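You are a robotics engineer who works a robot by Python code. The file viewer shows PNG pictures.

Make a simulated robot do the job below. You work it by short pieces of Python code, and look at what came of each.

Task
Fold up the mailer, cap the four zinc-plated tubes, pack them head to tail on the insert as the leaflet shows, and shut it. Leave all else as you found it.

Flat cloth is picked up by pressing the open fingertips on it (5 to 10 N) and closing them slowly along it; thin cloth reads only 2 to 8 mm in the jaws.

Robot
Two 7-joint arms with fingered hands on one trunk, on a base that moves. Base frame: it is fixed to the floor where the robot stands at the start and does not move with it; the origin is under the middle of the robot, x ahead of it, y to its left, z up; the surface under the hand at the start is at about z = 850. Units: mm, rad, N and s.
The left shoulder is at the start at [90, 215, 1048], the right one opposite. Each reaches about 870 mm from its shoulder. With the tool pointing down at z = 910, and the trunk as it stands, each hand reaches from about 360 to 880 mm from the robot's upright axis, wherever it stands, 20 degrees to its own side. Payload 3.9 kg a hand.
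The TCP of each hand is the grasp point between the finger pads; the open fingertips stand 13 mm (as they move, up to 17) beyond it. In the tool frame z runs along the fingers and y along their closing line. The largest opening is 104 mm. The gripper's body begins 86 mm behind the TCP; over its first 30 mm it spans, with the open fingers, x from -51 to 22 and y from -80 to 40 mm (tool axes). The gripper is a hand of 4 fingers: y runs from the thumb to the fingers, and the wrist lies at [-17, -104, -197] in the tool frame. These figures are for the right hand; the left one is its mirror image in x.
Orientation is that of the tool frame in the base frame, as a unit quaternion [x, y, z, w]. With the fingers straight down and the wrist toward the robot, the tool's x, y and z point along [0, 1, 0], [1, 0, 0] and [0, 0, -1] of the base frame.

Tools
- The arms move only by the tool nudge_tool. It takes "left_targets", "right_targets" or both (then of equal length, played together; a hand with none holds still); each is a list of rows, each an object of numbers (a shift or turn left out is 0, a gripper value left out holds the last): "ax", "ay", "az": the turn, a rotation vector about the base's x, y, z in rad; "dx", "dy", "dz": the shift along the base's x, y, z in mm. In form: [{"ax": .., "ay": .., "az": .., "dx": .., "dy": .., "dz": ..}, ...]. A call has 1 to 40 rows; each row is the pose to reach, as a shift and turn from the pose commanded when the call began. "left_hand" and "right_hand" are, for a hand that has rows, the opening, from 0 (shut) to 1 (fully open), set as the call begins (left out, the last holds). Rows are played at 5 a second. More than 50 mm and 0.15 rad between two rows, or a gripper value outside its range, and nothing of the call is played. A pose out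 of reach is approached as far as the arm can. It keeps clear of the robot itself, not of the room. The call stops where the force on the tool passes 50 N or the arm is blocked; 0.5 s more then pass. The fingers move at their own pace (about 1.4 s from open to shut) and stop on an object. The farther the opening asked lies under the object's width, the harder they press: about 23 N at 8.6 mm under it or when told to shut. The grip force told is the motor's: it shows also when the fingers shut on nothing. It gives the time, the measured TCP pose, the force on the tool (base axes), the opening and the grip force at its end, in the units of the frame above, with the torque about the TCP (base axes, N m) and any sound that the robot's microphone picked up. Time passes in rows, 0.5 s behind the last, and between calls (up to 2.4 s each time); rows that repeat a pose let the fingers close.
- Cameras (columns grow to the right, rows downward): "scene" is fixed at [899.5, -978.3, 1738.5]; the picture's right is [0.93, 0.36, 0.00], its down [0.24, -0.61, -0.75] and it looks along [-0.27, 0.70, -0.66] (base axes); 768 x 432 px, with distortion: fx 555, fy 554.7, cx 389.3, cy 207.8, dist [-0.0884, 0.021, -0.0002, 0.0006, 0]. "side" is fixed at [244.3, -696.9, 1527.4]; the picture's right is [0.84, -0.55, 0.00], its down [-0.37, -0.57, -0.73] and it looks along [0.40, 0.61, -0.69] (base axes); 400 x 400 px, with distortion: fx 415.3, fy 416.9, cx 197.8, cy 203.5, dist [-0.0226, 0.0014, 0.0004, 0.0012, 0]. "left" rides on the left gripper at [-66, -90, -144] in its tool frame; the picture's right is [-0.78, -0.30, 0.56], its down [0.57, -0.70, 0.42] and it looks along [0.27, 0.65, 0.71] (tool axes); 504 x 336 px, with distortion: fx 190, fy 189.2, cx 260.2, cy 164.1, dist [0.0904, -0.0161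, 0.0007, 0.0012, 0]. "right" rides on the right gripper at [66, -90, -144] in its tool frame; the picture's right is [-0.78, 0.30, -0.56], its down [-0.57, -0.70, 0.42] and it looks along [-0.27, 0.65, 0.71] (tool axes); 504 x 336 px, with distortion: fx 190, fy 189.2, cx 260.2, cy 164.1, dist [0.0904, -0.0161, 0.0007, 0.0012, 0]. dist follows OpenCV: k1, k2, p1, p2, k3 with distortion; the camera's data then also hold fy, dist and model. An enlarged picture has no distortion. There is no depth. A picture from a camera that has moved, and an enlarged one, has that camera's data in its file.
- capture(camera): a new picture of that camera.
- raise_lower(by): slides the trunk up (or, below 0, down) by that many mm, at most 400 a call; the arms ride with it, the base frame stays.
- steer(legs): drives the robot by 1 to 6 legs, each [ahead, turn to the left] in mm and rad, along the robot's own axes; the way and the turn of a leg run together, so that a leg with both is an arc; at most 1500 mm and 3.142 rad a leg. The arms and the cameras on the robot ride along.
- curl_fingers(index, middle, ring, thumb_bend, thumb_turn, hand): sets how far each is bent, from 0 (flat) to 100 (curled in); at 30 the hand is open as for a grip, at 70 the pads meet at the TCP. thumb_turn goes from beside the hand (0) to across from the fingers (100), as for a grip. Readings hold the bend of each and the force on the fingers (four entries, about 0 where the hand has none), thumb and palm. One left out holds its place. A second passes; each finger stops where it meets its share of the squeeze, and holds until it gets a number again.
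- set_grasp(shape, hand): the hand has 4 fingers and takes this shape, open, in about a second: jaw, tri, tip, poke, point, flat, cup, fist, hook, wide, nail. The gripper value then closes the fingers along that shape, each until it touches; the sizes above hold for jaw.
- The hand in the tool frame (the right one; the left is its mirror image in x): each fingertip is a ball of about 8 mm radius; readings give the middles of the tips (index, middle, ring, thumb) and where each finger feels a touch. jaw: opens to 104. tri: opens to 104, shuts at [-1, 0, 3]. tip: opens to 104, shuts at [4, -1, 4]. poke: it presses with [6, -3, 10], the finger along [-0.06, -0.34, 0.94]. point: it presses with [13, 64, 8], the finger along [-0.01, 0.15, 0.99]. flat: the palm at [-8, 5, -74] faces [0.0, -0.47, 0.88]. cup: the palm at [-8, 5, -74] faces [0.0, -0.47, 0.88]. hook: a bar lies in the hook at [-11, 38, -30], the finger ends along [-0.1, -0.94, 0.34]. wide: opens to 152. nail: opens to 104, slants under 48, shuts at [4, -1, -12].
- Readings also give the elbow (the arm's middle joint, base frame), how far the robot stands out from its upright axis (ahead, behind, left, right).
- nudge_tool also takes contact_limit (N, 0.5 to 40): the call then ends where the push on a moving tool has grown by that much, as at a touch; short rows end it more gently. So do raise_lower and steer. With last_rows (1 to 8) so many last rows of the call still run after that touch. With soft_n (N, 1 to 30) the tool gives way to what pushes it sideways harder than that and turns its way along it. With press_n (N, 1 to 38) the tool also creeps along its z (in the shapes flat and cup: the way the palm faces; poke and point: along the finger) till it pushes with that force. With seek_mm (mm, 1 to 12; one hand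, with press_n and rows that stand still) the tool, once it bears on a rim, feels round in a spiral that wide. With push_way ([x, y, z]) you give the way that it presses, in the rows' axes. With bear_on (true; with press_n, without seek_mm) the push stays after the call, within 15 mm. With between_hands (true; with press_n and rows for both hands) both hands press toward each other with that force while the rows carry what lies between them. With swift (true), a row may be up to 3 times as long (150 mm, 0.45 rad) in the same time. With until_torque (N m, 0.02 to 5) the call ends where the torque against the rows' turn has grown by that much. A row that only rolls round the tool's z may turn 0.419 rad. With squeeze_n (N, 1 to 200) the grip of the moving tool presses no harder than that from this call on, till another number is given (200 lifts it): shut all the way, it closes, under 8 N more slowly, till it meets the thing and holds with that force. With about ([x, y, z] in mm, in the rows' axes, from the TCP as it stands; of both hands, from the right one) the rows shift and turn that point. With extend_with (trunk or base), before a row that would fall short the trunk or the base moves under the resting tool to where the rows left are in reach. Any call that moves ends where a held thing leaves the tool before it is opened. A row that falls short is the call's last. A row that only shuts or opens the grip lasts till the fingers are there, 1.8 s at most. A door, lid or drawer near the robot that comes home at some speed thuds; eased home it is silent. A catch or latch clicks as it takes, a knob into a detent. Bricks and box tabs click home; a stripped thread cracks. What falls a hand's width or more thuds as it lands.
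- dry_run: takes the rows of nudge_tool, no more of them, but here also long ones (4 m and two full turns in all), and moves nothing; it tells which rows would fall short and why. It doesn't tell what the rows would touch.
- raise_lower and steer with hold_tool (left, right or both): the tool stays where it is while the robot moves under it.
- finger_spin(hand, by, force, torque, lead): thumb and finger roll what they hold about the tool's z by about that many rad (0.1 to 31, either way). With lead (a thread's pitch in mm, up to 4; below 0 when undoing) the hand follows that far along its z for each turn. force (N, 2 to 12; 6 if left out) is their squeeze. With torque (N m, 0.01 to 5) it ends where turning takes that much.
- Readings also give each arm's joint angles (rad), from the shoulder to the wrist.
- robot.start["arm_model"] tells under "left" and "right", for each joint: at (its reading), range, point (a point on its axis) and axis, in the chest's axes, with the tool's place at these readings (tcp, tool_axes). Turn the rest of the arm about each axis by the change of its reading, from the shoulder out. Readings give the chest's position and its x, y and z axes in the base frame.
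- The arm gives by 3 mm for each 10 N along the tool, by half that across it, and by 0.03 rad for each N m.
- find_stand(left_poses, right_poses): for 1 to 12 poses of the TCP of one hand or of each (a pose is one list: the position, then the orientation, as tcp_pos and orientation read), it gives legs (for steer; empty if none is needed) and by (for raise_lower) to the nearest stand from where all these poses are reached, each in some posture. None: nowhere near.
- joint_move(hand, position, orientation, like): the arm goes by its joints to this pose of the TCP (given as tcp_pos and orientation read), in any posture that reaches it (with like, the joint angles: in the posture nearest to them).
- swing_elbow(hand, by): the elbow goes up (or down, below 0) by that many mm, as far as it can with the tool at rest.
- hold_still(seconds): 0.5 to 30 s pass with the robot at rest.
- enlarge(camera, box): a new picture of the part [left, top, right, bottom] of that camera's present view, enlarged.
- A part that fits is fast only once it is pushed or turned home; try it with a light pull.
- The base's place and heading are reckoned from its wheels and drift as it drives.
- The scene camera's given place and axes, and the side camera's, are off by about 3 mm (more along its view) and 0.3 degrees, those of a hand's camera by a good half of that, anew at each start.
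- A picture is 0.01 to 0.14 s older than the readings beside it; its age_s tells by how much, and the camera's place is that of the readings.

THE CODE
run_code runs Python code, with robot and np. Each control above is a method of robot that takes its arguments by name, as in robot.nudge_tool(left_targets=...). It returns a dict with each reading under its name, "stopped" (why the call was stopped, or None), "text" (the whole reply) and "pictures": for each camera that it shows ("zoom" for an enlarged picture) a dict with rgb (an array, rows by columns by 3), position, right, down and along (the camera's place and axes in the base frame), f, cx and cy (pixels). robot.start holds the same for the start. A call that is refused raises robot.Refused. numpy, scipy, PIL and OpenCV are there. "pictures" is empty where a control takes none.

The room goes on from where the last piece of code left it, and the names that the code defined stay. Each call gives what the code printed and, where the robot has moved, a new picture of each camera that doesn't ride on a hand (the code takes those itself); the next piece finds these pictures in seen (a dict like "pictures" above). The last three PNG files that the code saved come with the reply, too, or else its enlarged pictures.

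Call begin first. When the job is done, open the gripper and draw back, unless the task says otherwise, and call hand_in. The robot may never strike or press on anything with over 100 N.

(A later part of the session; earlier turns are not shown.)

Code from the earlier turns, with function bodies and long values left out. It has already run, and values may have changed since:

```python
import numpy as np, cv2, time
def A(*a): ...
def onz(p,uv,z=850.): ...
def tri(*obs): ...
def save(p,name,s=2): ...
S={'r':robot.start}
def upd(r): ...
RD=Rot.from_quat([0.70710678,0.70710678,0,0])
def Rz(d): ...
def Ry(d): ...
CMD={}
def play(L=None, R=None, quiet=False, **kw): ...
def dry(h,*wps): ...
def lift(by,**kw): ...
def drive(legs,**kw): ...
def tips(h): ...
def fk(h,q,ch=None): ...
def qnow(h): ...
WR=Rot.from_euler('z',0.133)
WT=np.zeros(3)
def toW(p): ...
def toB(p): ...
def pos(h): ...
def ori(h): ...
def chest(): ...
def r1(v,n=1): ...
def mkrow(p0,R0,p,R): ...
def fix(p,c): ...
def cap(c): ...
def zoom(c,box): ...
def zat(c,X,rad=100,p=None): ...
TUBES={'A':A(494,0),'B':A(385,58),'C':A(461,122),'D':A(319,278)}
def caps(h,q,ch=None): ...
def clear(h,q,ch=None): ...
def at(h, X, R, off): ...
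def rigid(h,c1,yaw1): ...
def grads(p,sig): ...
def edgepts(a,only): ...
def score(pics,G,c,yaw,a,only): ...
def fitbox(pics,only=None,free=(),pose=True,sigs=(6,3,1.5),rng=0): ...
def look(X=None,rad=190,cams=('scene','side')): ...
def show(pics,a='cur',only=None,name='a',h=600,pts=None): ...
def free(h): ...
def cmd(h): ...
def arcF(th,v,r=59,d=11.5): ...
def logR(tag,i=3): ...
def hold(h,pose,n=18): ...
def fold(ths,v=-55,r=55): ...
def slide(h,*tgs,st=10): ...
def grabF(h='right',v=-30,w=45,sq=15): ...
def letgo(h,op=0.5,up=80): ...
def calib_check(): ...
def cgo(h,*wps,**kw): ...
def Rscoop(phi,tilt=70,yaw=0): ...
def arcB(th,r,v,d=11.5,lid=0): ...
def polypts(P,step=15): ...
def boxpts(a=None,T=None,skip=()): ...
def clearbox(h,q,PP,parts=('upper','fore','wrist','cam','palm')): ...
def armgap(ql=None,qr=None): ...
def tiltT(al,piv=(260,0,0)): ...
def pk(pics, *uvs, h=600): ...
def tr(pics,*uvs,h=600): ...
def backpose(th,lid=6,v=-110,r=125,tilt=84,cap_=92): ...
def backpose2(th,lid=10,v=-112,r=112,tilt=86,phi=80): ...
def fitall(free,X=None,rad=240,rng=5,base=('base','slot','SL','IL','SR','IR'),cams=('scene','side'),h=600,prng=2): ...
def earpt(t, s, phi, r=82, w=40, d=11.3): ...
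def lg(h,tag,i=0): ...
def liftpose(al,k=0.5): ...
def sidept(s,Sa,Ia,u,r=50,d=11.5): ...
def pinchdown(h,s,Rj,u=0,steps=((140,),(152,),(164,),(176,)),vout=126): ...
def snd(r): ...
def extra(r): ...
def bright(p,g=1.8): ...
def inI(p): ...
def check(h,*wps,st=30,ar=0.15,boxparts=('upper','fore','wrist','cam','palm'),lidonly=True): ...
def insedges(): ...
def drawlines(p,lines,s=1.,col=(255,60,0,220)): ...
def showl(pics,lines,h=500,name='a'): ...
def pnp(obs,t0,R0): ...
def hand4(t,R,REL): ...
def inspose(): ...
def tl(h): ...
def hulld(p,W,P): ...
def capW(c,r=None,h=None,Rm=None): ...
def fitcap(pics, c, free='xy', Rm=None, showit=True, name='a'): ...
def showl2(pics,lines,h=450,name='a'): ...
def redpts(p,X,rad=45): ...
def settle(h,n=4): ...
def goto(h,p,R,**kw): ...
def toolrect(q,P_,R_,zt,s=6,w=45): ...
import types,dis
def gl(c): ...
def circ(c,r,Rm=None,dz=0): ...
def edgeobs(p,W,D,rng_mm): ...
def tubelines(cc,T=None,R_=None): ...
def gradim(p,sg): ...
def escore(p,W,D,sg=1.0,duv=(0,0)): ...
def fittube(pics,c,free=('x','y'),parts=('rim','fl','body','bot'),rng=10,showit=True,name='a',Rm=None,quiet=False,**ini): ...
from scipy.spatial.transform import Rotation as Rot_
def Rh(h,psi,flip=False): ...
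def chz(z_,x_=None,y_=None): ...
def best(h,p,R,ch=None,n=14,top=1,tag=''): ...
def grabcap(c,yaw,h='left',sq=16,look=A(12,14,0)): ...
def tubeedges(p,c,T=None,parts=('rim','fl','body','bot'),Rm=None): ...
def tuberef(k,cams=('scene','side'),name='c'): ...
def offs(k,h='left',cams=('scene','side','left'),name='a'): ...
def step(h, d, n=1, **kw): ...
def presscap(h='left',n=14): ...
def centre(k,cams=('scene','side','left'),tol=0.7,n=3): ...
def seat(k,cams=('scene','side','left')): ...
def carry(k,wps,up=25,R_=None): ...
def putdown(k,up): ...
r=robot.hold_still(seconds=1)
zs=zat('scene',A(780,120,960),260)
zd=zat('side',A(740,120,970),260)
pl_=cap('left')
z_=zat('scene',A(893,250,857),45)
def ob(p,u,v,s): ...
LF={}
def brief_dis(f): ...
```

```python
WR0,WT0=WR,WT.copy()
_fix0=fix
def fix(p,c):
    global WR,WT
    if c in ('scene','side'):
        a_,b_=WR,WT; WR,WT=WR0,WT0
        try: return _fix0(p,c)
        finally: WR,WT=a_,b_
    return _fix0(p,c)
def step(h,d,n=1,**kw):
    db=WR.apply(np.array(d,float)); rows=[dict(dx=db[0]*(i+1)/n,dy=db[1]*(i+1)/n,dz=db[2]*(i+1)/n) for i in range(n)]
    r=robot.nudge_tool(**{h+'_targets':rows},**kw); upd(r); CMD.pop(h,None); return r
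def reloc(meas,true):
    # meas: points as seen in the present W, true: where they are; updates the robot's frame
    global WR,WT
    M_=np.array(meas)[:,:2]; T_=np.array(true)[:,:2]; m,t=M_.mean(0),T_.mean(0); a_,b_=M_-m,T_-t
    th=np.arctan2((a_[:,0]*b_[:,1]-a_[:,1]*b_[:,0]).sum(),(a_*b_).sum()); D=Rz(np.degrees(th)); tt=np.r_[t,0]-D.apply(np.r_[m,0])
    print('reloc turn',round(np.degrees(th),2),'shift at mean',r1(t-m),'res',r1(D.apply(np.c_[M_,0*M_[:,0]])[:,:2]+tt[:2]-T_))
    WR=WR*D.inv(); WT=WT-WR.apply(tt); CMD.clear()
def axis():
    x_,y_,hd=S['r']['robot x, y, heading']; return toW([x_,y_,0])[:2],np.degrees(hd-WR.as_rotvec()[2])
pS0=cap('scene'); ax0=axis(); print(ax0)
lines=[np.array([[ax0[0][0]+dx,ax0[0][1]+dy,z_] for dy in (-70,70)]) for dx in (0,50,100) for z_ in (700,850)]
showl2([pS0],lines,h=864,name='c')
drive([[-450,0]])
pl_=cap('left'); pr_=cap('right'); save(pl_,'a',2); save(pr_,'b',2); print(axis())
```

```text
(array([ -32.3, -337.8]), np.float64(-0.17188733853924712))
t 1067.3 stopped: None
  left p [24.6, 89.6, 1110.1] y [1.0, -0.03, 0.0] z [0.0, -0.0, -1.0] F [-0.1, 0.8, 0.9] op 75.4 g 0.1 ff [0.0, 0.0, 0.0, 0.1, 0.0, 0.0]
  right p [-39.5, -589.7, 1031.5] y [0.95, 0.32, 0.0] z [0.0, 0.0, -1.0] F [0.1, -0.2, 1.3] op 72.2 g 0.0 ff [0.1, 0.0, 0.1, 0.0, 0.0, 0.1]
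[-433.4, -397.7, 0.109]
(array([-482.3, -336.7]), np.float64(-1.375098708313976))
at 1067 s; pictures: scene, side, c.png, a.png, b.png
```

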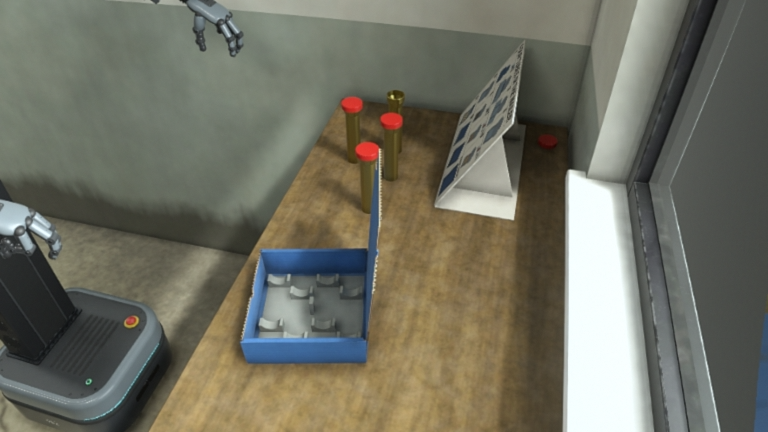

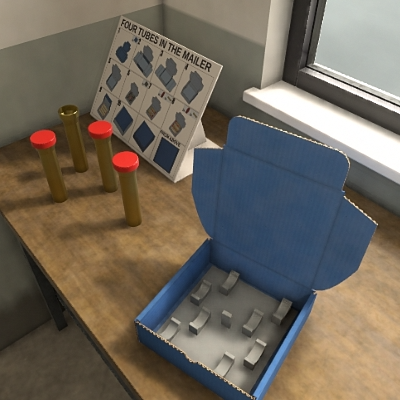

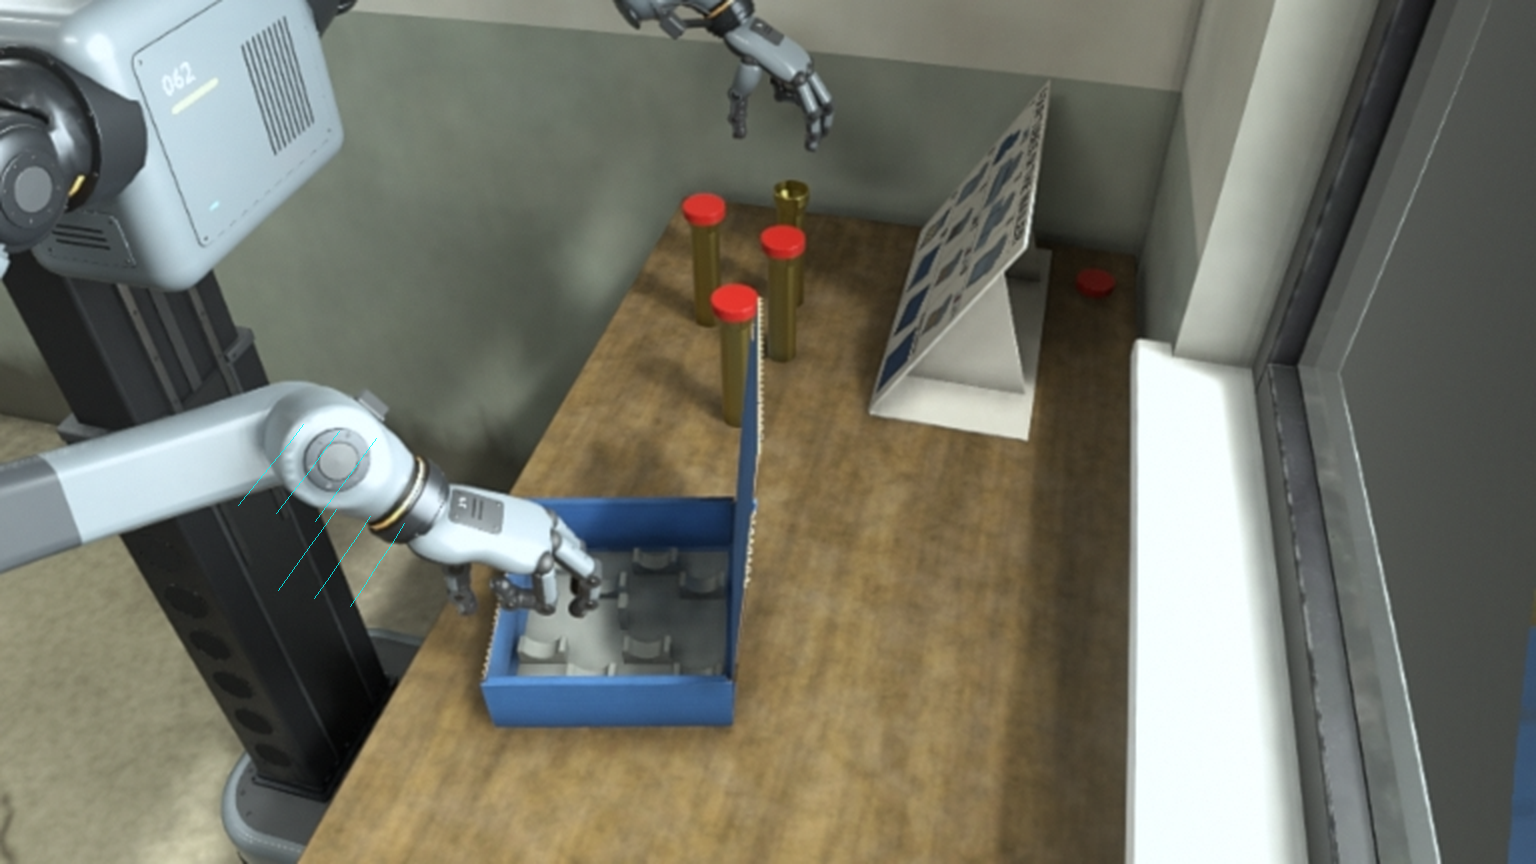

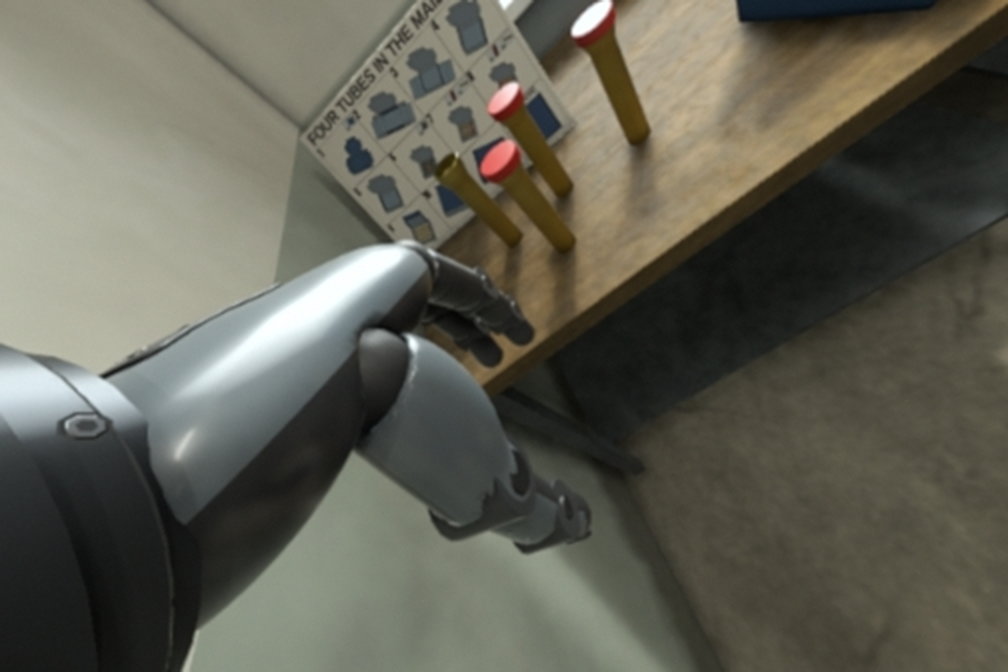

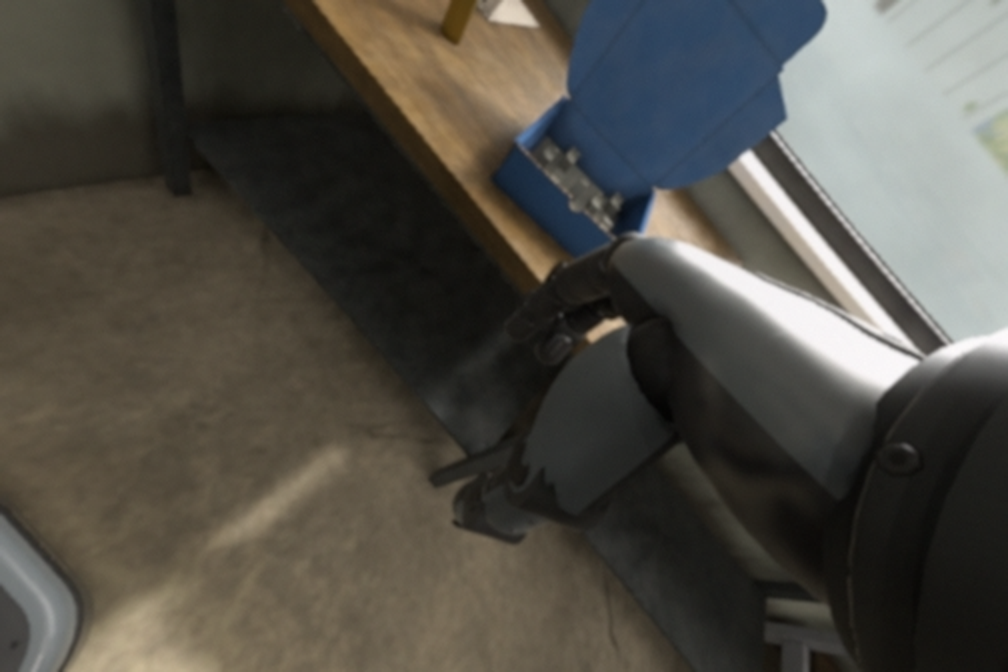

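```python
zr=zoom('right',[50,20,170,120]); zl=zoom('left',[240,170,360,260])
save(bright(zr['rgb']) if False else (np.clip((zr['rgb']/255.)**0.55*300,0,255)).astype(np.uint8),'a',2)
save((np.clip((zl['rgb']/255.)**0.55*300,0,255)).astype(np.uint8),'b',2)
print('leg foot R',r1(onz(pr_,(178/2,192/2),0)),'L',r1(onz(pl_,(638/2,468/2),0)),'right leg',r1(onz(pr_,(434/2,482/2),0)))
for z_ in (0,100,150,200,250):
    print(z_,r1(onz(pr_,(300/2,275/2),z_)),r1(onz(pr_,(440/2,418/2),z_)),r1(onz(pl_,(800/2,328/2),z_)))
```

```text
leg foot R [324.1, 292.4, 0.0] L [320.7, 304.1, 0.0] right leg [303.5, -802.7, 0.0]
0 [420.2, -51.5, 0.0] [450.5, -676.3, 0.0] [432.0, -308.2, 0.0]
100 [372.0, -94.3, 100.0] [399.8, -665.9, 100.0] [392.2, -281.4, 100.0]
150 [347.9, -115.7, 150.0] [374.4, -660.7, 150.0] [372.3, -268.0, 150.0]
200 [323.8, -137.1, 200.0] [349.0, -655.5, 200.0] [352.4, -254.6, 200.0]
250 [299.7, -158.5, 250.0] [323.6, -650.4, 250.0] [332.5, -241.2, 250.0]
at 1067 s; pictures: a.png, b.png
```

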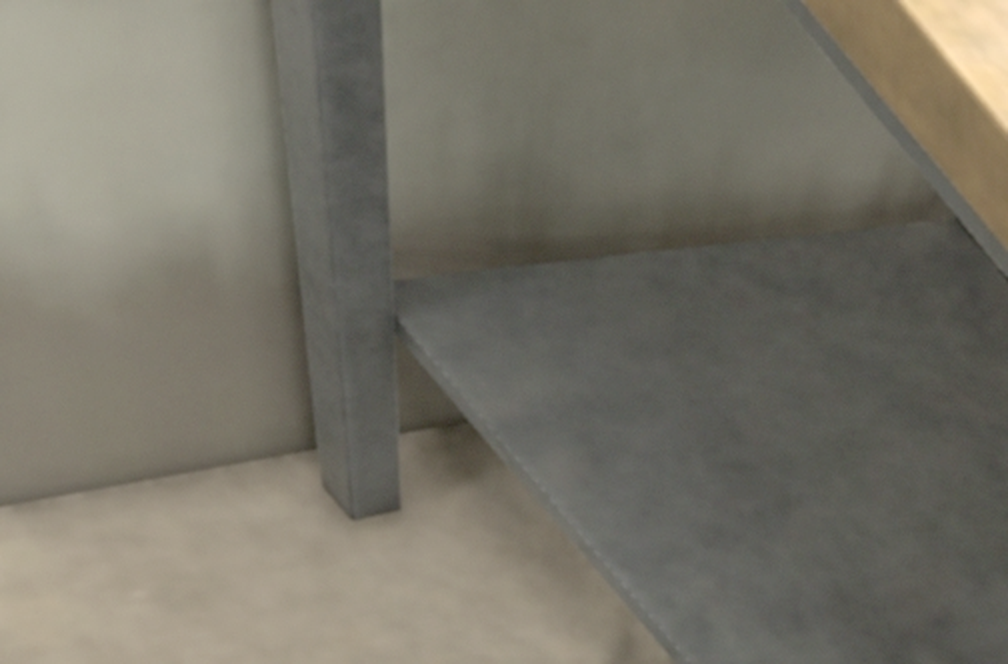

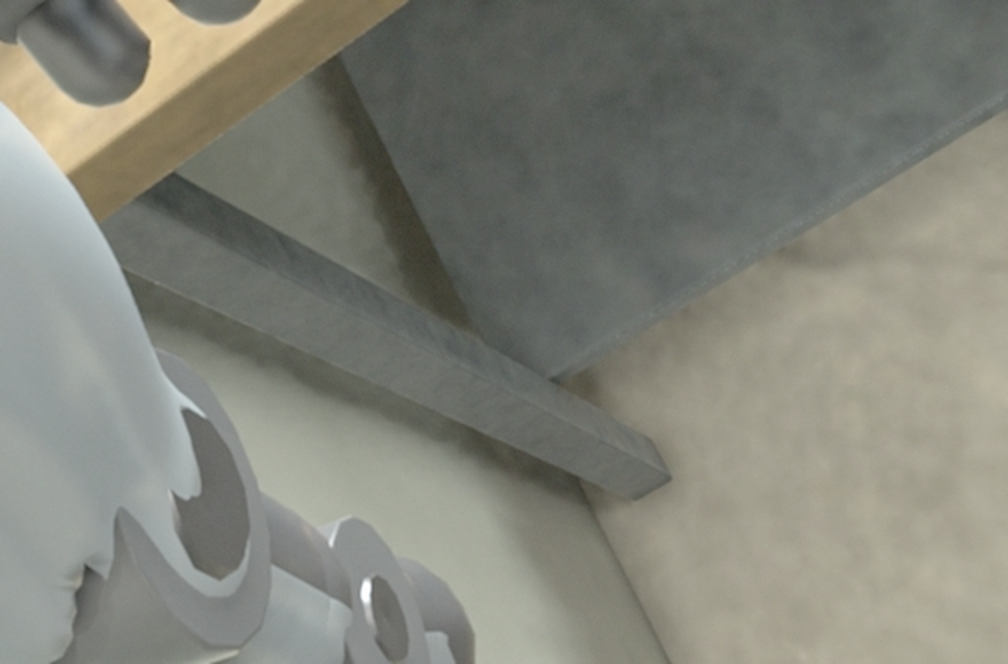

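```python
def o2(p,u,v,s=2): return ((u+.5)/s-.5,(v+.5)/s-.5)
f1=onz(zr,o2(zr,354,518),0); f2=onz(zr,o2(zr,400,510),0); f3=onz(zr,o2(zr,325,487),0); print('leg',r1(f1),r1(f2),r1(f3), r1(onz(zl,o2(zl,670,479),0)),r1(onz(zl,o2(zl,633,498),0)))
print('wall foot',r1(onz(zr,o2(zr,5,505),0)),r1(onz(zr,o2(zr,310,450),0)),r1(onz(zl,o2(zl,665,660),0)))
for z_ in (150,175,200,225):
    print(z_,'R front top',r1(onz(zr,o2(zr,398,316),z_)),r1(onz(zr,o2(zr,688,660),z_)),'left edge',r1(onz(zr,o2(zr,600,262),z_)),'L',r1(onz(zl,o2(zl,550,378),z_)),r1(onz(zl,o2(zl,1000,95),z_)),r1(onz(zl,o2(zl,400,170),z_)))
ps=cap('scene'); a_,hd=axis()
def baseline(z_,hw=235): return Rz(hd).apply(np.array([[hw,-hw,z_],[hw,hw,z_],[-hw,hw,z_],[-hw,-hw,z_],[hw,-hw,z_]],float))+np.r_[a_,0]
zb=zoom('scene',[0,240,250,432]); showl2([zb],[baseline(100),baseline(250)],h=600)
print(S['r']['stands out'])
```

```text
leg [312.3, 280.1, 0.0] [346.4, 277.7, 0.0] [311.2, 314.1, 0.0] [306.9, 289.0, 0.0] [309.1, 324.8, 0.0]
wall foot [125.2, 354.8, 0.0] [322.3, 351.0, 0.0] [191.7, 365.7, 0.0]
150 R front top [386.2, 337.7, 150.0] [380.2, -16.8, 150.0] left edge [568.7, 364.1, 150.0] L [373.8, 301.6, 150.0] [372.4, -96.8, 150.0] [609.8, 332.9, 150.0]
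175 R front top [373.3, 316.0, 175.0] [367.4, -29.9, 175.0] left edge [551.3, 341.7, 175.0] L [363.9, 295.4, 175.0] [362.4, -94.0, 175.0] [594.5, 326.0, 175.0]
200 R front top [360.3, 294.2, 200.0] [354.6, -43.0, 200.0] left edge [533.9, 319.3, 200.0] L [353.9, 289.2, 200.0] [352.5, -91.2, 200.0] [579.2, 319.0, 200.0]
225 R front top [347.3, 272.4, 225.0] [341.7, -56.2, 225.0] left edge [516.5, 296.9, 225.0] L [343.9, 283.0, 225.0] [342.5, -88.3, 225.0] [563.9, 312.1, 225.0]
[569.0, 244.0, 567.0, 570.0]
at 1067 s; pictures: a.png
```

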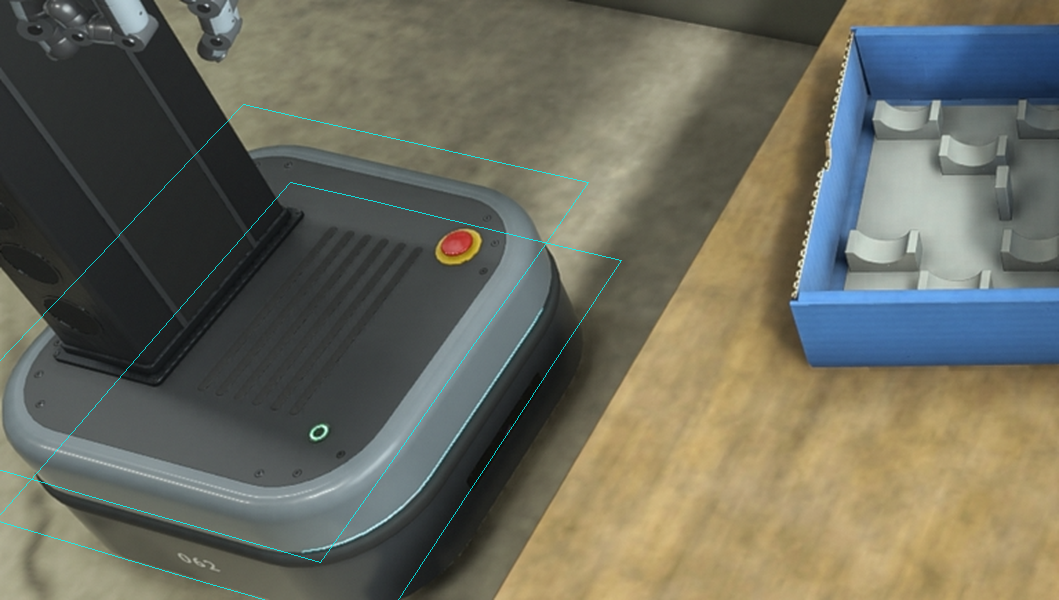

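```python
print('room corner',tri(ob(zs,877,76,1.6),ob(zd,476,27,2.2)))
zc_=tri(ob(zs,877,76,1.6),ob(zd,476,27,2.2))[0][2]
print('paint line',r1(onz(zs,ob(zs,270,15,1.6)[1],zc_)),r1(onz(zd,ob(zd,2,153,2.2)[1],zc_)))
WALL=358.; BACK=962.; LSH=A(0,0,0)
def segd(P,a,b):
    t=np.clip((P-a)@(b-a)/((b-a)@(b-a)),0,1); return np.linalg.norm(P-a-t[:,None]*(b-a),axis=1)
def leafpts():
    s_,t_=np.meshgrid(np.linspace(0,1,22),np.linspace(0,1,16)); s_=s_.ravel()[:,None]; t_=t_.ravel()[:,None]
    return (LF['BR']*(1-s_)+LF['BL']*s_)*(1-t_)+(LF['TR']*(1-s_)+LF['TL']*s_)*t_+LSH
SKIP=set()
def armparts(h,q,ch=None):
    p,Rm,J=fk(h,q,ch); sx=1 if h=='right' else -1; T=lambda x,y,z: p+Rm@A(sx*x,y,z)
    return dict(upper=(J[1],J[3],52),fore=(J[3],J[5],46),wrist=(J[5],T(-14,-52,-128),45),palm=(T(-13,-35,-105),T(-13,25,-75),38),cam=(T(66,-90,-144),T(60,-105,-160),24))
def clear(h,q,ch=None):
    w=(1e9,''); LP=leafpts()
    for k,(a_,b_,r_) in armparts(h,q,ch).items():
        P=np.linspace(a_,b_,9); c=[(WALL-P[:,1].max()-r_,'wall'),(BACK-P[:,0].max()-r_,'back'),(segd(LP,a_,b_).min()-r_,'leaflet')]
        c.append((np.hypot(np.maximum(262-P[:,0],0),np.maximum(P[:,2]-850,0)).min()-r_,'table'))
        c.append((np.sqrt(np.maximum(920-P[:,0],0)**2+np.maximum(P[:,2]-975,0)**2+np.maximum(P[:,1]+30,0)**2).min()-r_,'sill'))
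        for n_,t_ in TUBES.items(): c.append((np.hypot(np.maximum(np.linalg.norm(P[:,:2]-t_,axis=1)-26,0),np.maximum(P[:,2]-1028,0)).min()-r_,'tube'+n_))
        for d_,n_ in c:
            if d_<w[0] and k+'-'+n_ not in SKIP: w=(int(round(d_)),k+'-'+n_)
    return w
def chp(x_,y_,hd,z_): return (A(x_,y_,z_),Rz(hd).as_matrix())
up_=(LF['TL']+LF['TR']-LF['BL']-LF['BR']); up_/=np.linalg.norm(up_); ey_=LF['TL']-LF['TR']; ey_/=np.linalg.norm(ey_); up_-=ey_*(up_@ey_); up_/=np.linalg.norm(up_)
nb_=np.cross(ey_,up_); print(r1(up_,3),r1(ey_,3),r1(nb_,3))
RL=Rot_.from_matrix(np.c_[ey_,nb_,-up_]); print(np.linalg.det(np.c_[ey_,nb_,-up_]))
GL=(LF['TL']+LF['TR'])/2-14*up_
for (x_,y_,hd) in ((30,-40,-45),(30,-10,-60)):
    LSH=A(0,0,0)
    best('left',GL,RL,chp(x_,y_,hd,1400),tag=f'{hd} leaf0',top=2)
    LSH=-220*ey_
    best('left',GL+LSH,RL,chp(x_,y_,hd,1400),tag=f'{hd} leaf1',top=2)
    for zc2 in (1220,1280): best('left',[894,247,863],Rz(15)*RD,chp(x_,y_,hd,zc2),tag=f'{hd} cap z{zc2}',top=2)
LSH=A(0,0,0)
```

```text
room corner (array([ 961.2,  364.6, 1098.4]), [0.3, 0.3])
paint line [460.6, 366.5, 1098.4] [614.8, 371.7, 1098.4]
[0.495, -0.006, 0.869] [0.017, 1.0, -0.003] [0.869, -0.016, -0.495]
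1.0
-45 leaf0 left m 0.76 (28, 'palm-leaflet') q [0.9, 1.8, -1.4, 1.5, 1.8, -1.0, 0.6] elbow [474.0, 227.0, 1466.0]
-45 leaf0 left m 0.77 (28, 'palm-leaflet') q [0.7, 1.8, -1.2, 1.5, 1.8, -1.0, 0.6] elbow [473.0, 230.0, 1460.0]
-45 leaf1 left m 0.8 (28, 'palm-leaflet') q [1.0, 1.4, -1.3, 1.4, 1.6, -1.2, 1.0] elbow [525.0, 140.0, 1415.0]
-45 leaf1 left m 0.48 (28, 'palm-leaflet') q [0.9, 1.3, -0.9, 1.0, -1.6, 1.3, -2.5] elbow [525.0, 135.0, 1380.0]
-45 cap z1220 left m 0.84 (9, 'palm-back') q [0.8, 1.7, -1.7, 1.1, 1.4, -0.3, 1.2] elbow [489.0, 216.0, 1245.0]
-45 cap z1220 left m 0.16 (9, 'palm-back') q [0.1, 1.5, -0.6, 0.7, -1.5, 0.6, -2.8] elbow [469.0, 241.0, 1181.0]
-45 cap z1280 left m 0.3 (9, 'palm-back') q [1.0, 1.4, -2.3, 1.0, 1.6, -0.1, 1.2] elbow [515.0, 166.0, 1272.0]
-45 cap z1280 left m 0.52 (9, 'palm-back') q [0.8, 0.7, 1.7, 0.6, -0.8, -0.7, -0.2] elbow [506.0, 65.0, 1155.0]
-60 leaf0 left m 0.5 (28, 'palm-leaflet') q [0.8, 2.1, -1.6, 1.5, 2.1, -0.8, 0.5] elbow [488.0, 181.0, 1510.0]
-60 leaf0 left m 0.47 (28, 'palm-leaflet') q [-0.1, 2.1, -0.9, 1.5, 2.4, -0.7, 0.4] elbow [496.0, 154.0, 1524.0]
-60 leaf1 left m 0.79 (28, 'palm-leaflet') q [0.9, 1.8, -1.4, 1.6, 1.7, -1.0, 1.0] elbow [532.0, 124.0, 1462.0]
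-60 leaf1 left m 0.5 (28, 'palm-leaflet') q [0.4, 1.7, -0.8, 1.1, -1.4, 1.2, -2.5] elbow [535.0, 133.0, 1420.0]
-60 cap z1220 left m 0.33 (9, 'palm-back') q [0.8, 1.8, -2.2, 1.1, 0.9, 0.1, 2.1] elbow [518.0, 160.0, 1271.0]
-60 cap z1220 left m 0.15 (9, 'palm-back') q [-0.6, 1.3, 0.3, 0.7, -1.7, 0.6, -2.8] elbow [464.0, 241.0, 1169.0]
-60 cap z1280 left m 0.42 (9, 'palm-back') q [0.0, 1.6, -1.4, 0.9, 0.3, 0.1, 2.6] elbow [512.0, 182.0, 1266.0]
-60 cap z1280 left m 0.52 (9, 'palm-back') q [0.6, 0.9, 2.0, 0.7, -0.7, -0.8, -0.4] elbow [522.0, 39.0, 1152.0]
at 1067 s; pictures: none, as the robot has not moved
```

```python
WALL=362.; BACK=961.
def rob(a_,l_,z_):
    c_,hd=axis(); return np.r_[c_,0]+Rz(hd).apply([a_,l_,z_])
lift(30); 
Rp=Rz(0)*Ry(-55)*RD
cgo('left',(rob(560,330,1310),Rz(-10)*Ry(-45)*RD),quiet=True)
cgo('right',(rob(430,-300,1130),Ry(-60)*RD),quiet=True)
r=robot.swing_elbow(hand='right',by=-300); upd(r); CMD.clear()
print(S['r']['stands out'],r1(toW(S['r']['right_elbow'])),r1(toW(S['r']['left_elbow'])),r1(qnow('right'),1),r1(qnow('left'),1),r1(pos('right')),r1(pos('left')))
save(cap('right'),'a',2)
```

```text
t 1068.3 stopped: None
  left p [27.5, 88.2, 1138.2] y [1.0, -0.03, 0.0] z [0.0, -0.0, -1.0] F [-0.0, -0.3, -0.1] op 75.4 g 0.1 ff [0.0, 0.0, 0.0, 0.1, 0.0, 0.1]
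  right p [-37.2, -589.8, 1060.0] y [0.95, 0.32, -0.0] z [-0.0, 0.0, -1.0] F [-0.3, -0.6, 0.4] op 72.2 g 0.2 ff [0.0, 0.0, 0.1, 0.1, 0.1, 0.1]
[-433.1, -397.1, 1395.7]
check left ok (150, 'upper-wall') box (585, 'palm-DL') jm 0.27 q [1.9, 2.1, -2.2, 2.2, -1.0, -0.3, 2.6]
check right ok (373, 'palm-table') box (593, 'palm-lid') jm 0.11 q [-0.8, 0.1, -0.1, 2.2, -0.5, 0.3, 0.6]
[607.0, 244.0, 561.0, 371.0] [-605.4, -547.3, 1165.2] [-428.7, 157.3, 1468.6] [-0.8, 0.0, -0.0, 2.2, -0.6, 0.3, 0.7] [1.9, 2.1, -2.3, 2.2, -1.0, -0.3, 2.6] [-60.1, -650.3, 1131.6] [84.9, -19.5, 1313.2]
at 1074 s; pictures: scene, side, a.png
```

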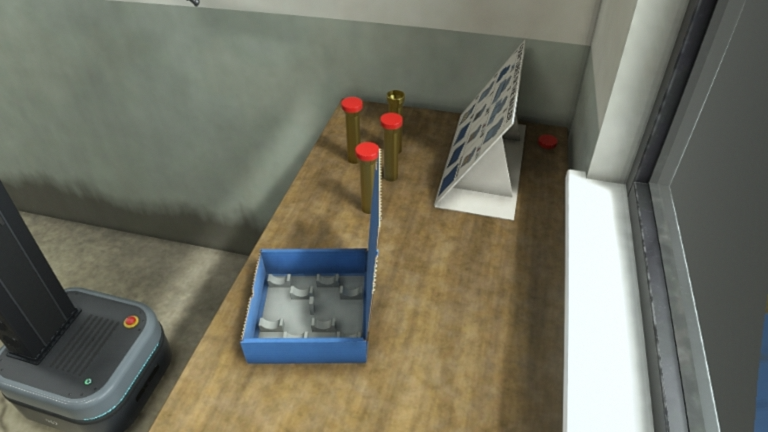

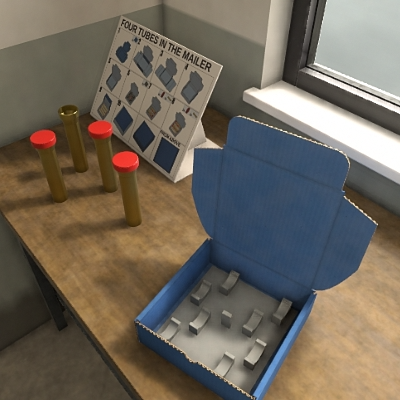

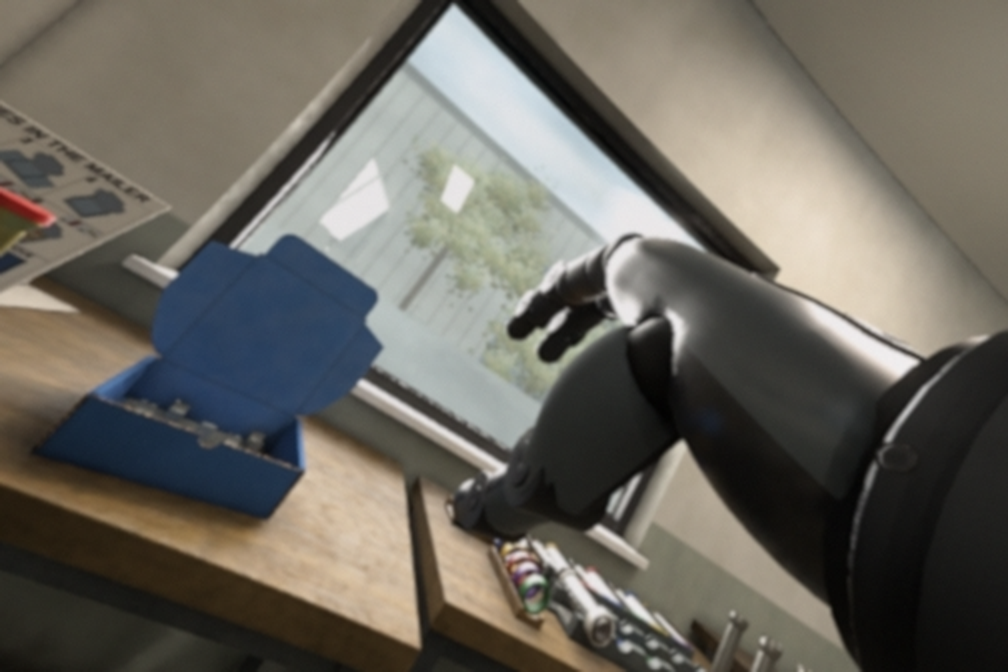

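```python
z_=zoom('right',[235,250,335,336]); save(z_,'a',2)
z_=zoom('right',[320,270,430,336]); save(z_,'b',2)
```

```text
at 1074 s; pictures: a.png, b.png
```

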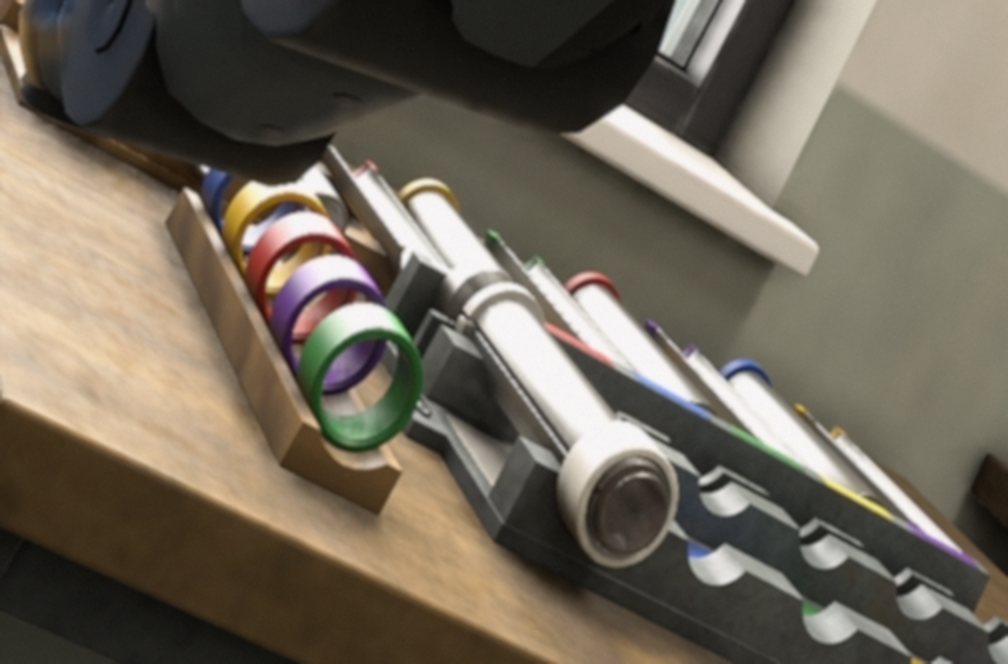

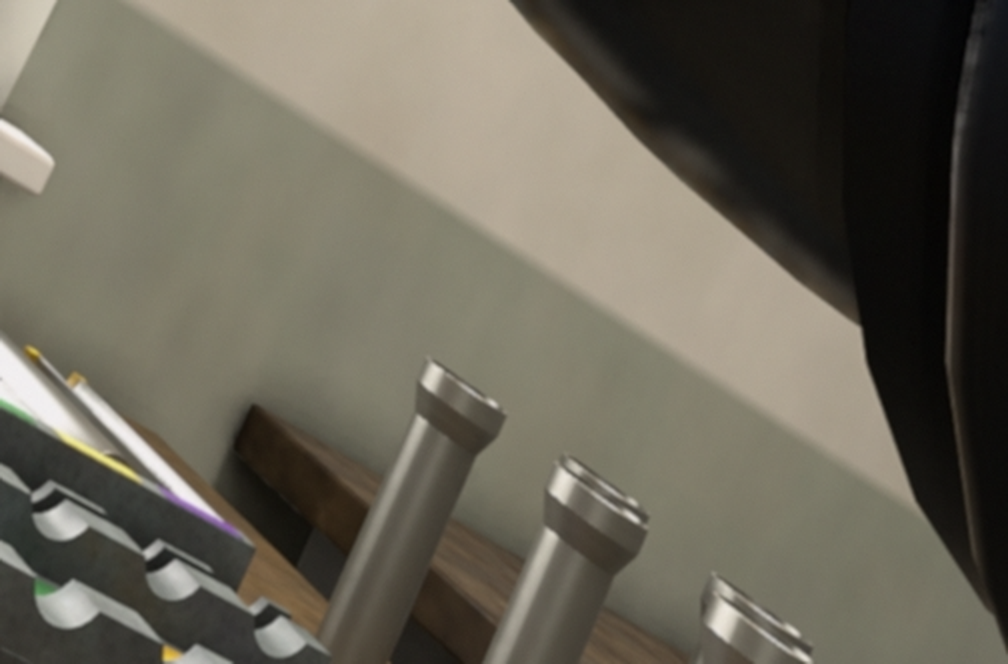

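```python
r=drive([[505,0]]); print(axis())
if r['stopped'] is None:
    r=drive([[0,np.radians(-90-axis()[1])]]); print(axis())
save(cap('left'),'a',2); save(cap('right'),'b',2)
```

```text
t 1076.6 stopped: None
  left p [576.6, -38.7, 1313.3] y [0.69, -0.13, 0.71] z [0.7, -0.13, -0.7] F [-0.1, -0.6, -0.6] op 75.4 g 0.0 ff [0.0, 0.0, 0.0, 0.0, 0.1, 0.0]
  right p [425.8, -666.2, 1130.5] y [0.49, -0.0, 0.87] z [0.87, -0.01, -0.49] F [-0.8, 0.8, 0.7] op 72.2 g 0.1 ff [0.1, 0.0, 0.0, 0.1, 0.1, 0.1]
[55.3, -350.3, 0.096]
(array([   8.4, -354.5]), np.float64(-2.119943841984046))
t 1080.9 stopped: None
  left p [344.3, -907.8, 1312.6] y [-0.1, -0.7, 0.71] z [-0.1, -0.7, -0.7] F [0.1, 0.2, 0.5] op 75.4 g 0.0 ff [0.1, 0.1, 0.0, 0.0, 0.0, 0.0]
  right p [-288.7, -783.9, 1128.6] y [0.02, -0.5, 0.87] z [0.03, -0.87, -0.5] F [0.2, 0.3, -0.4] op 72.2 g 0.1 ff [0.0, 0.0, 0.0, 0.0, 0.0, 0.1]
[56.3, -348.8, -1.431]
(array([   9.5, -353.2]), np.float64(-89.61059915846076))
at 1081 s; pictures: scene, side, a.png, b.png
```

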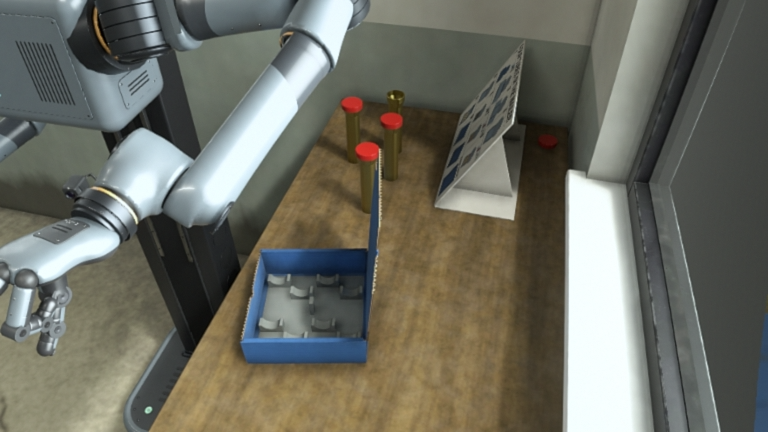

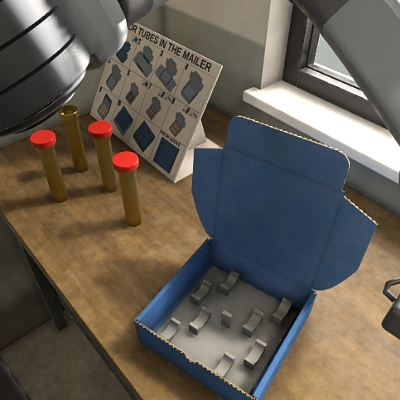

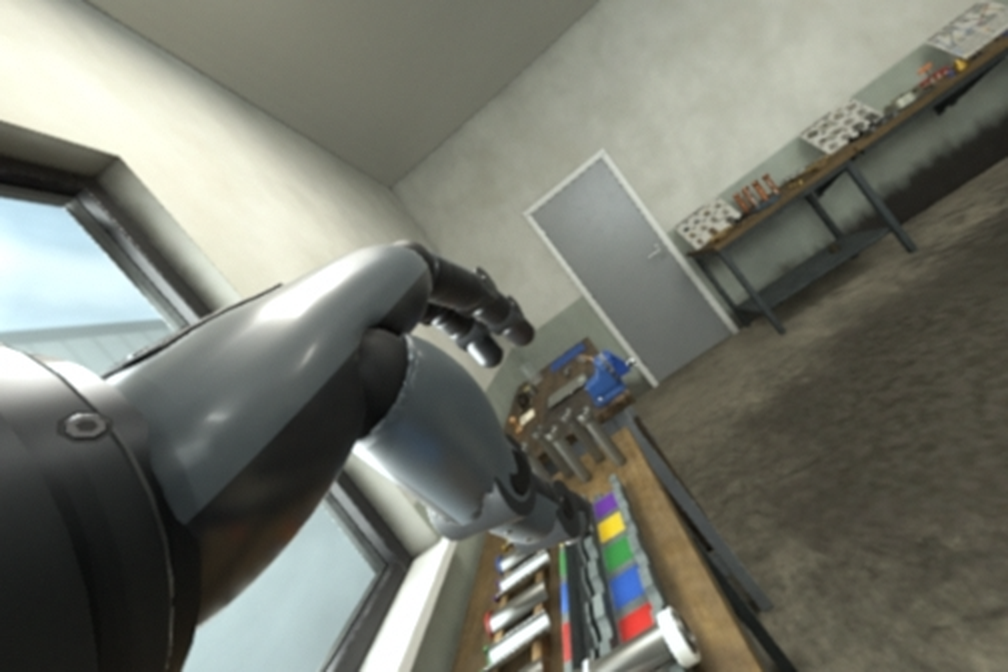

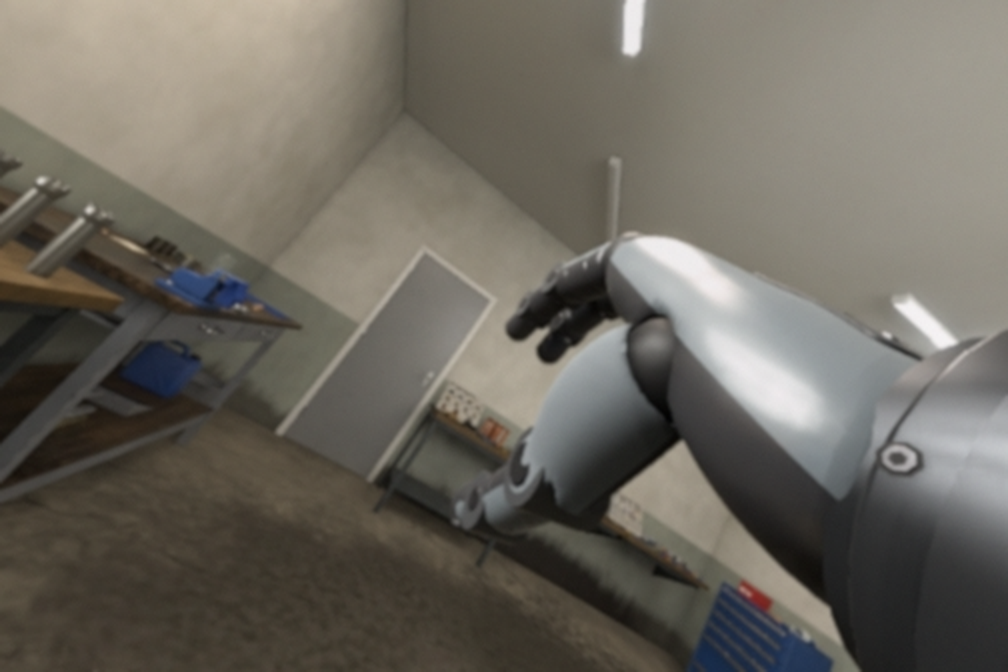

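```python
z_=zoom('left',[255,185,335,255]); save(z_,'c',1.3)
r=drive([[0,np.radians(-4.2)],[-312,0]]); print(axis(),S['r']['stands out'],r1(toW(S['r']['left_elbow'])))
```

```text
t 1084.1 stopped: None
  left p [319.1, -625.7, 1311.4] y [-0.16, -0.69, 0.71] z [-0.15, -0.69, -0.71] F [0.3, 0.3, -0.6] op 75.4 g 0.0 ff [0.1, 0.0, 0.1, 0.1, 0.0, 0.0]
  right p [-302.8, -448.7, 1130.0] y [-0.02, -0.49, 0.87] z [-0.04, -0.87, -0.5] F [-0.6, -0.4, -0.3] op 72.2 g 0.1 ff [0.0, 0.1, 0.0, 0.0, 0.0, 0.0]
[37.8, -39.2, -1.516]
(array([ 32.3, -43.9]), np.float64(-94.48074041707275)) [607.0, 237.0, 561.0, 371.0] [522.5, -120.8, 1467.9]
at 1084 s; pictures: scene, side, c.png
```

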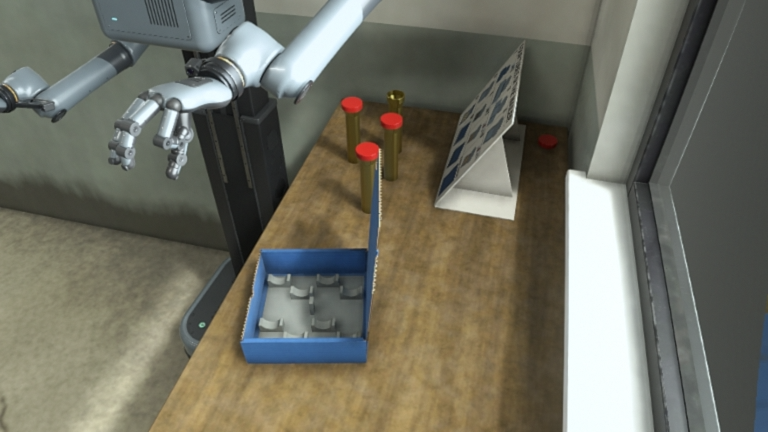

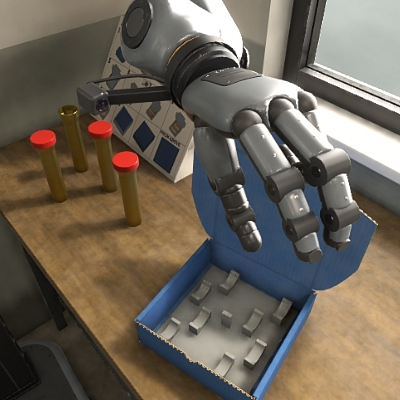

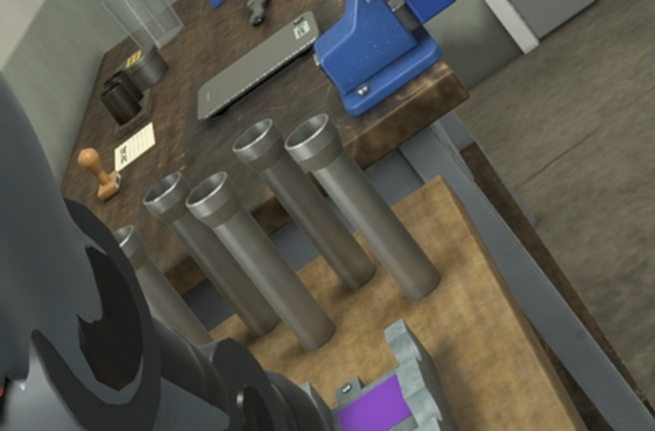

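```python
r=drive([[0,np.radians(39.5)]]); print(axis(),r1(toW(S['r']['left_elbow'])),r1(qnow('left'),1))
check('left',([600,-150,1270],Rz(-35)*Ry(-20)*RD),([600,40,1200],Rz(-20)*RD))
dry('left',([600,-150,1270],Rz(-35)*Ry(-20)*RD),([600,40,1200],Rz(-20)*RD))
```

```text
t 1090.4 stopped: stopped in leg 1: the robot was blocked (the scanner: something stands in the base's way); the commanded pose is now the measured one
  left p [603.3, -348.4, 1311.3] y [0.27, -0.65, 0.71] z [0.28, -0.65, -0.71] F [-0.5, 0.4, 0.3] op 75.4 g 0.0 ff [0.1, 0.0, 0.0, 0.0, 0.0, 0.0]
  right p [-4.8, -567.0, 1129.5] y [0.27, -0.42, 0.87] z [0.47, -0.73, -0.5] F [-0.5, -0.2, 0.2] op 72.2 g 0.0 ff [0.1, 0.1, 0.1, 0.0, 0.1, 0.1]
   stops so far : 1
   stopped in leg 1 : the robot was blocked (the scanner: something stands in the base's way); the commanded pose is now the measured one
[35.0, -35.3, -0.898]
(array([ 30. , -39.6]), np.float64(-59.07194867798788)) [479.0, 177.8, 1471.9] [1.9, 2.1, -2.3, 2.2, -1.0, -0.3, 2.6]
check left IK FAIL (93, 'upper-wall') box (158, 'palm-T') jm 0.05 q [0.4, 2.5, -1.6, 2.5, -0.2, -0.2, 2.4]
left hand would fall short: row 1, 2 (row 1: joint 2, 4 at its end (1 is at the shoulder); short by 74.0 mm and 0.262 rad; another posture of the arm reaches the last pose; with extend_with the robot looks for a place from which the rows are in reach)
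left fingertips at the last pose, as now bent (base frame): [[631.0, 98.0, 1197.0], [636.0, 120.0, 1197.0], [589.0, 150.0, 1255.0], [545.0, 129.0, 1198.0]]
at 1090 s; pictures: scene, side
```

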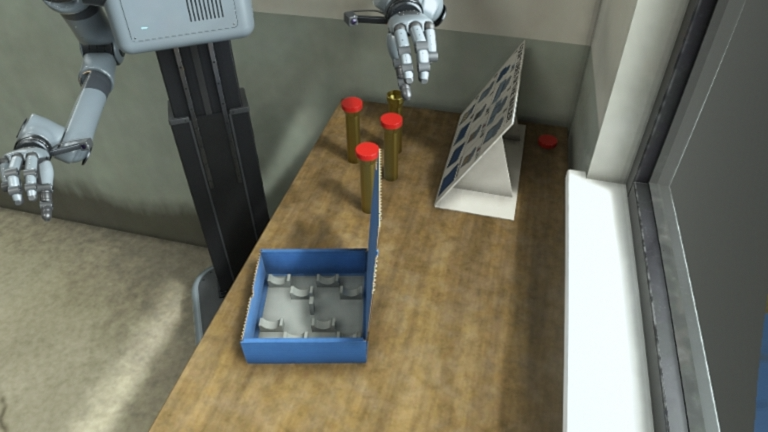

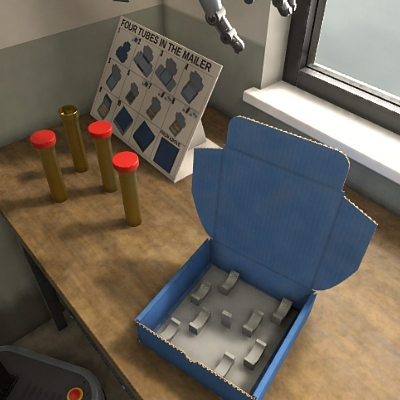

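```python
W1=[([720,-220,1300],Rz(-45)*Ry(-25)*RD),([740,0,1230],Rz(-20)*RD)]
check('left',*W1); dry('left',*W1)
for zc2 in (1220,1260): best('left',[894,247,863],Rz(15)*RD,chz(zc2),tag=f'cap z{zc2}',top=3)
best('left',GL,RL,None,top=2); LSH=-220*ey_; best('left',GL+LSH,RL,None,top=2); LSH=A(0,0,0)
```

```text
check left IK FAIL (68, 'upper-wall') box (164, 'palm-T') jm 0.05 q [1.4, 2.5, -1.8, 2.2, 1.3, -0.7, 0.8]
every row is in reach
left fingertips at the last pose, as now bent (base frame): [[775.0, 77.0, 1227.0], [780.0, 99.0, 1227.0], [733.0, 129.0, 1285.0], [689.0, 108.0, 1228.0]]
cap z1220 left m 0.35 (-37, 'fore-leaflet') q [0.8, 1.0, 2.2, 0.7, -1.0, -0.8, -0.5] elbow [541.0, 13.0, 1142.0]
cap z1220 left m 0.05 (-39, 'fore-leaflet') q [2.9, 2.2, 2.1, 0.6, -0.2, 0.3, 2.8] elbow [489.0, 163.0, 1218.0]
cap z1220 left m 0.48 (-40, 'fore-leaflet') q [0.7, 1.0, 2.1, 0.7, -0.8, -0.9, -0.5] elbow [535.0, 13.0, 1125.0]
cap z1260 left m 0.35 (-35, 'fore-leaflet') q [0.7, 1.0, 2.2, 0.6, -0.9, -0.8, -0.5] elbow [532.0, 30.0, 1159.0]
cap z1260 left m 0.49 (-36, 'fore-leaflet') q [0.6, 1.0, 2.1, 0.6, -0.7, -0.8, -0.4] elbow [527.0, 30.0, 1147.0]
cap z1260 left m 0.67 (-39, 'fore-leaflet') q [0.4, 0.8, 1.6, 0.7, -0.3, -0.9, -0.2] elbow [500.0, 49.0, 1102.0]
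 left m 0.46 (28, 'palm-leaflet') q [0.0, 2.1, -1.0, 1.4, 2.4, -0.8, 0.3] elbow [491.0, 135.0, 1518.0]
 left m 0.53 (28, 'palm-leaflet') q [1.1, 0.7, 1.9, 1.1, -1.2, -1.5, -0.7] elbow [530.0, -97.0, 1334.0]
 left m 0.75 (28, 'palm-leaflet') q [0.9, 1.8, -1.4, 1.6, 1.7, -1.0, 1.0] elbow [524.0, 112.0, 1464.0]
 left m 0.76 (28, 'palm-leaflet') q [0.7, 1.8, -1.1, 1.6, 1.7, -1.1, 1.0] elbow [523.0, 116.0, 1457.0]
at 1090 s; pictures: scene, side
```

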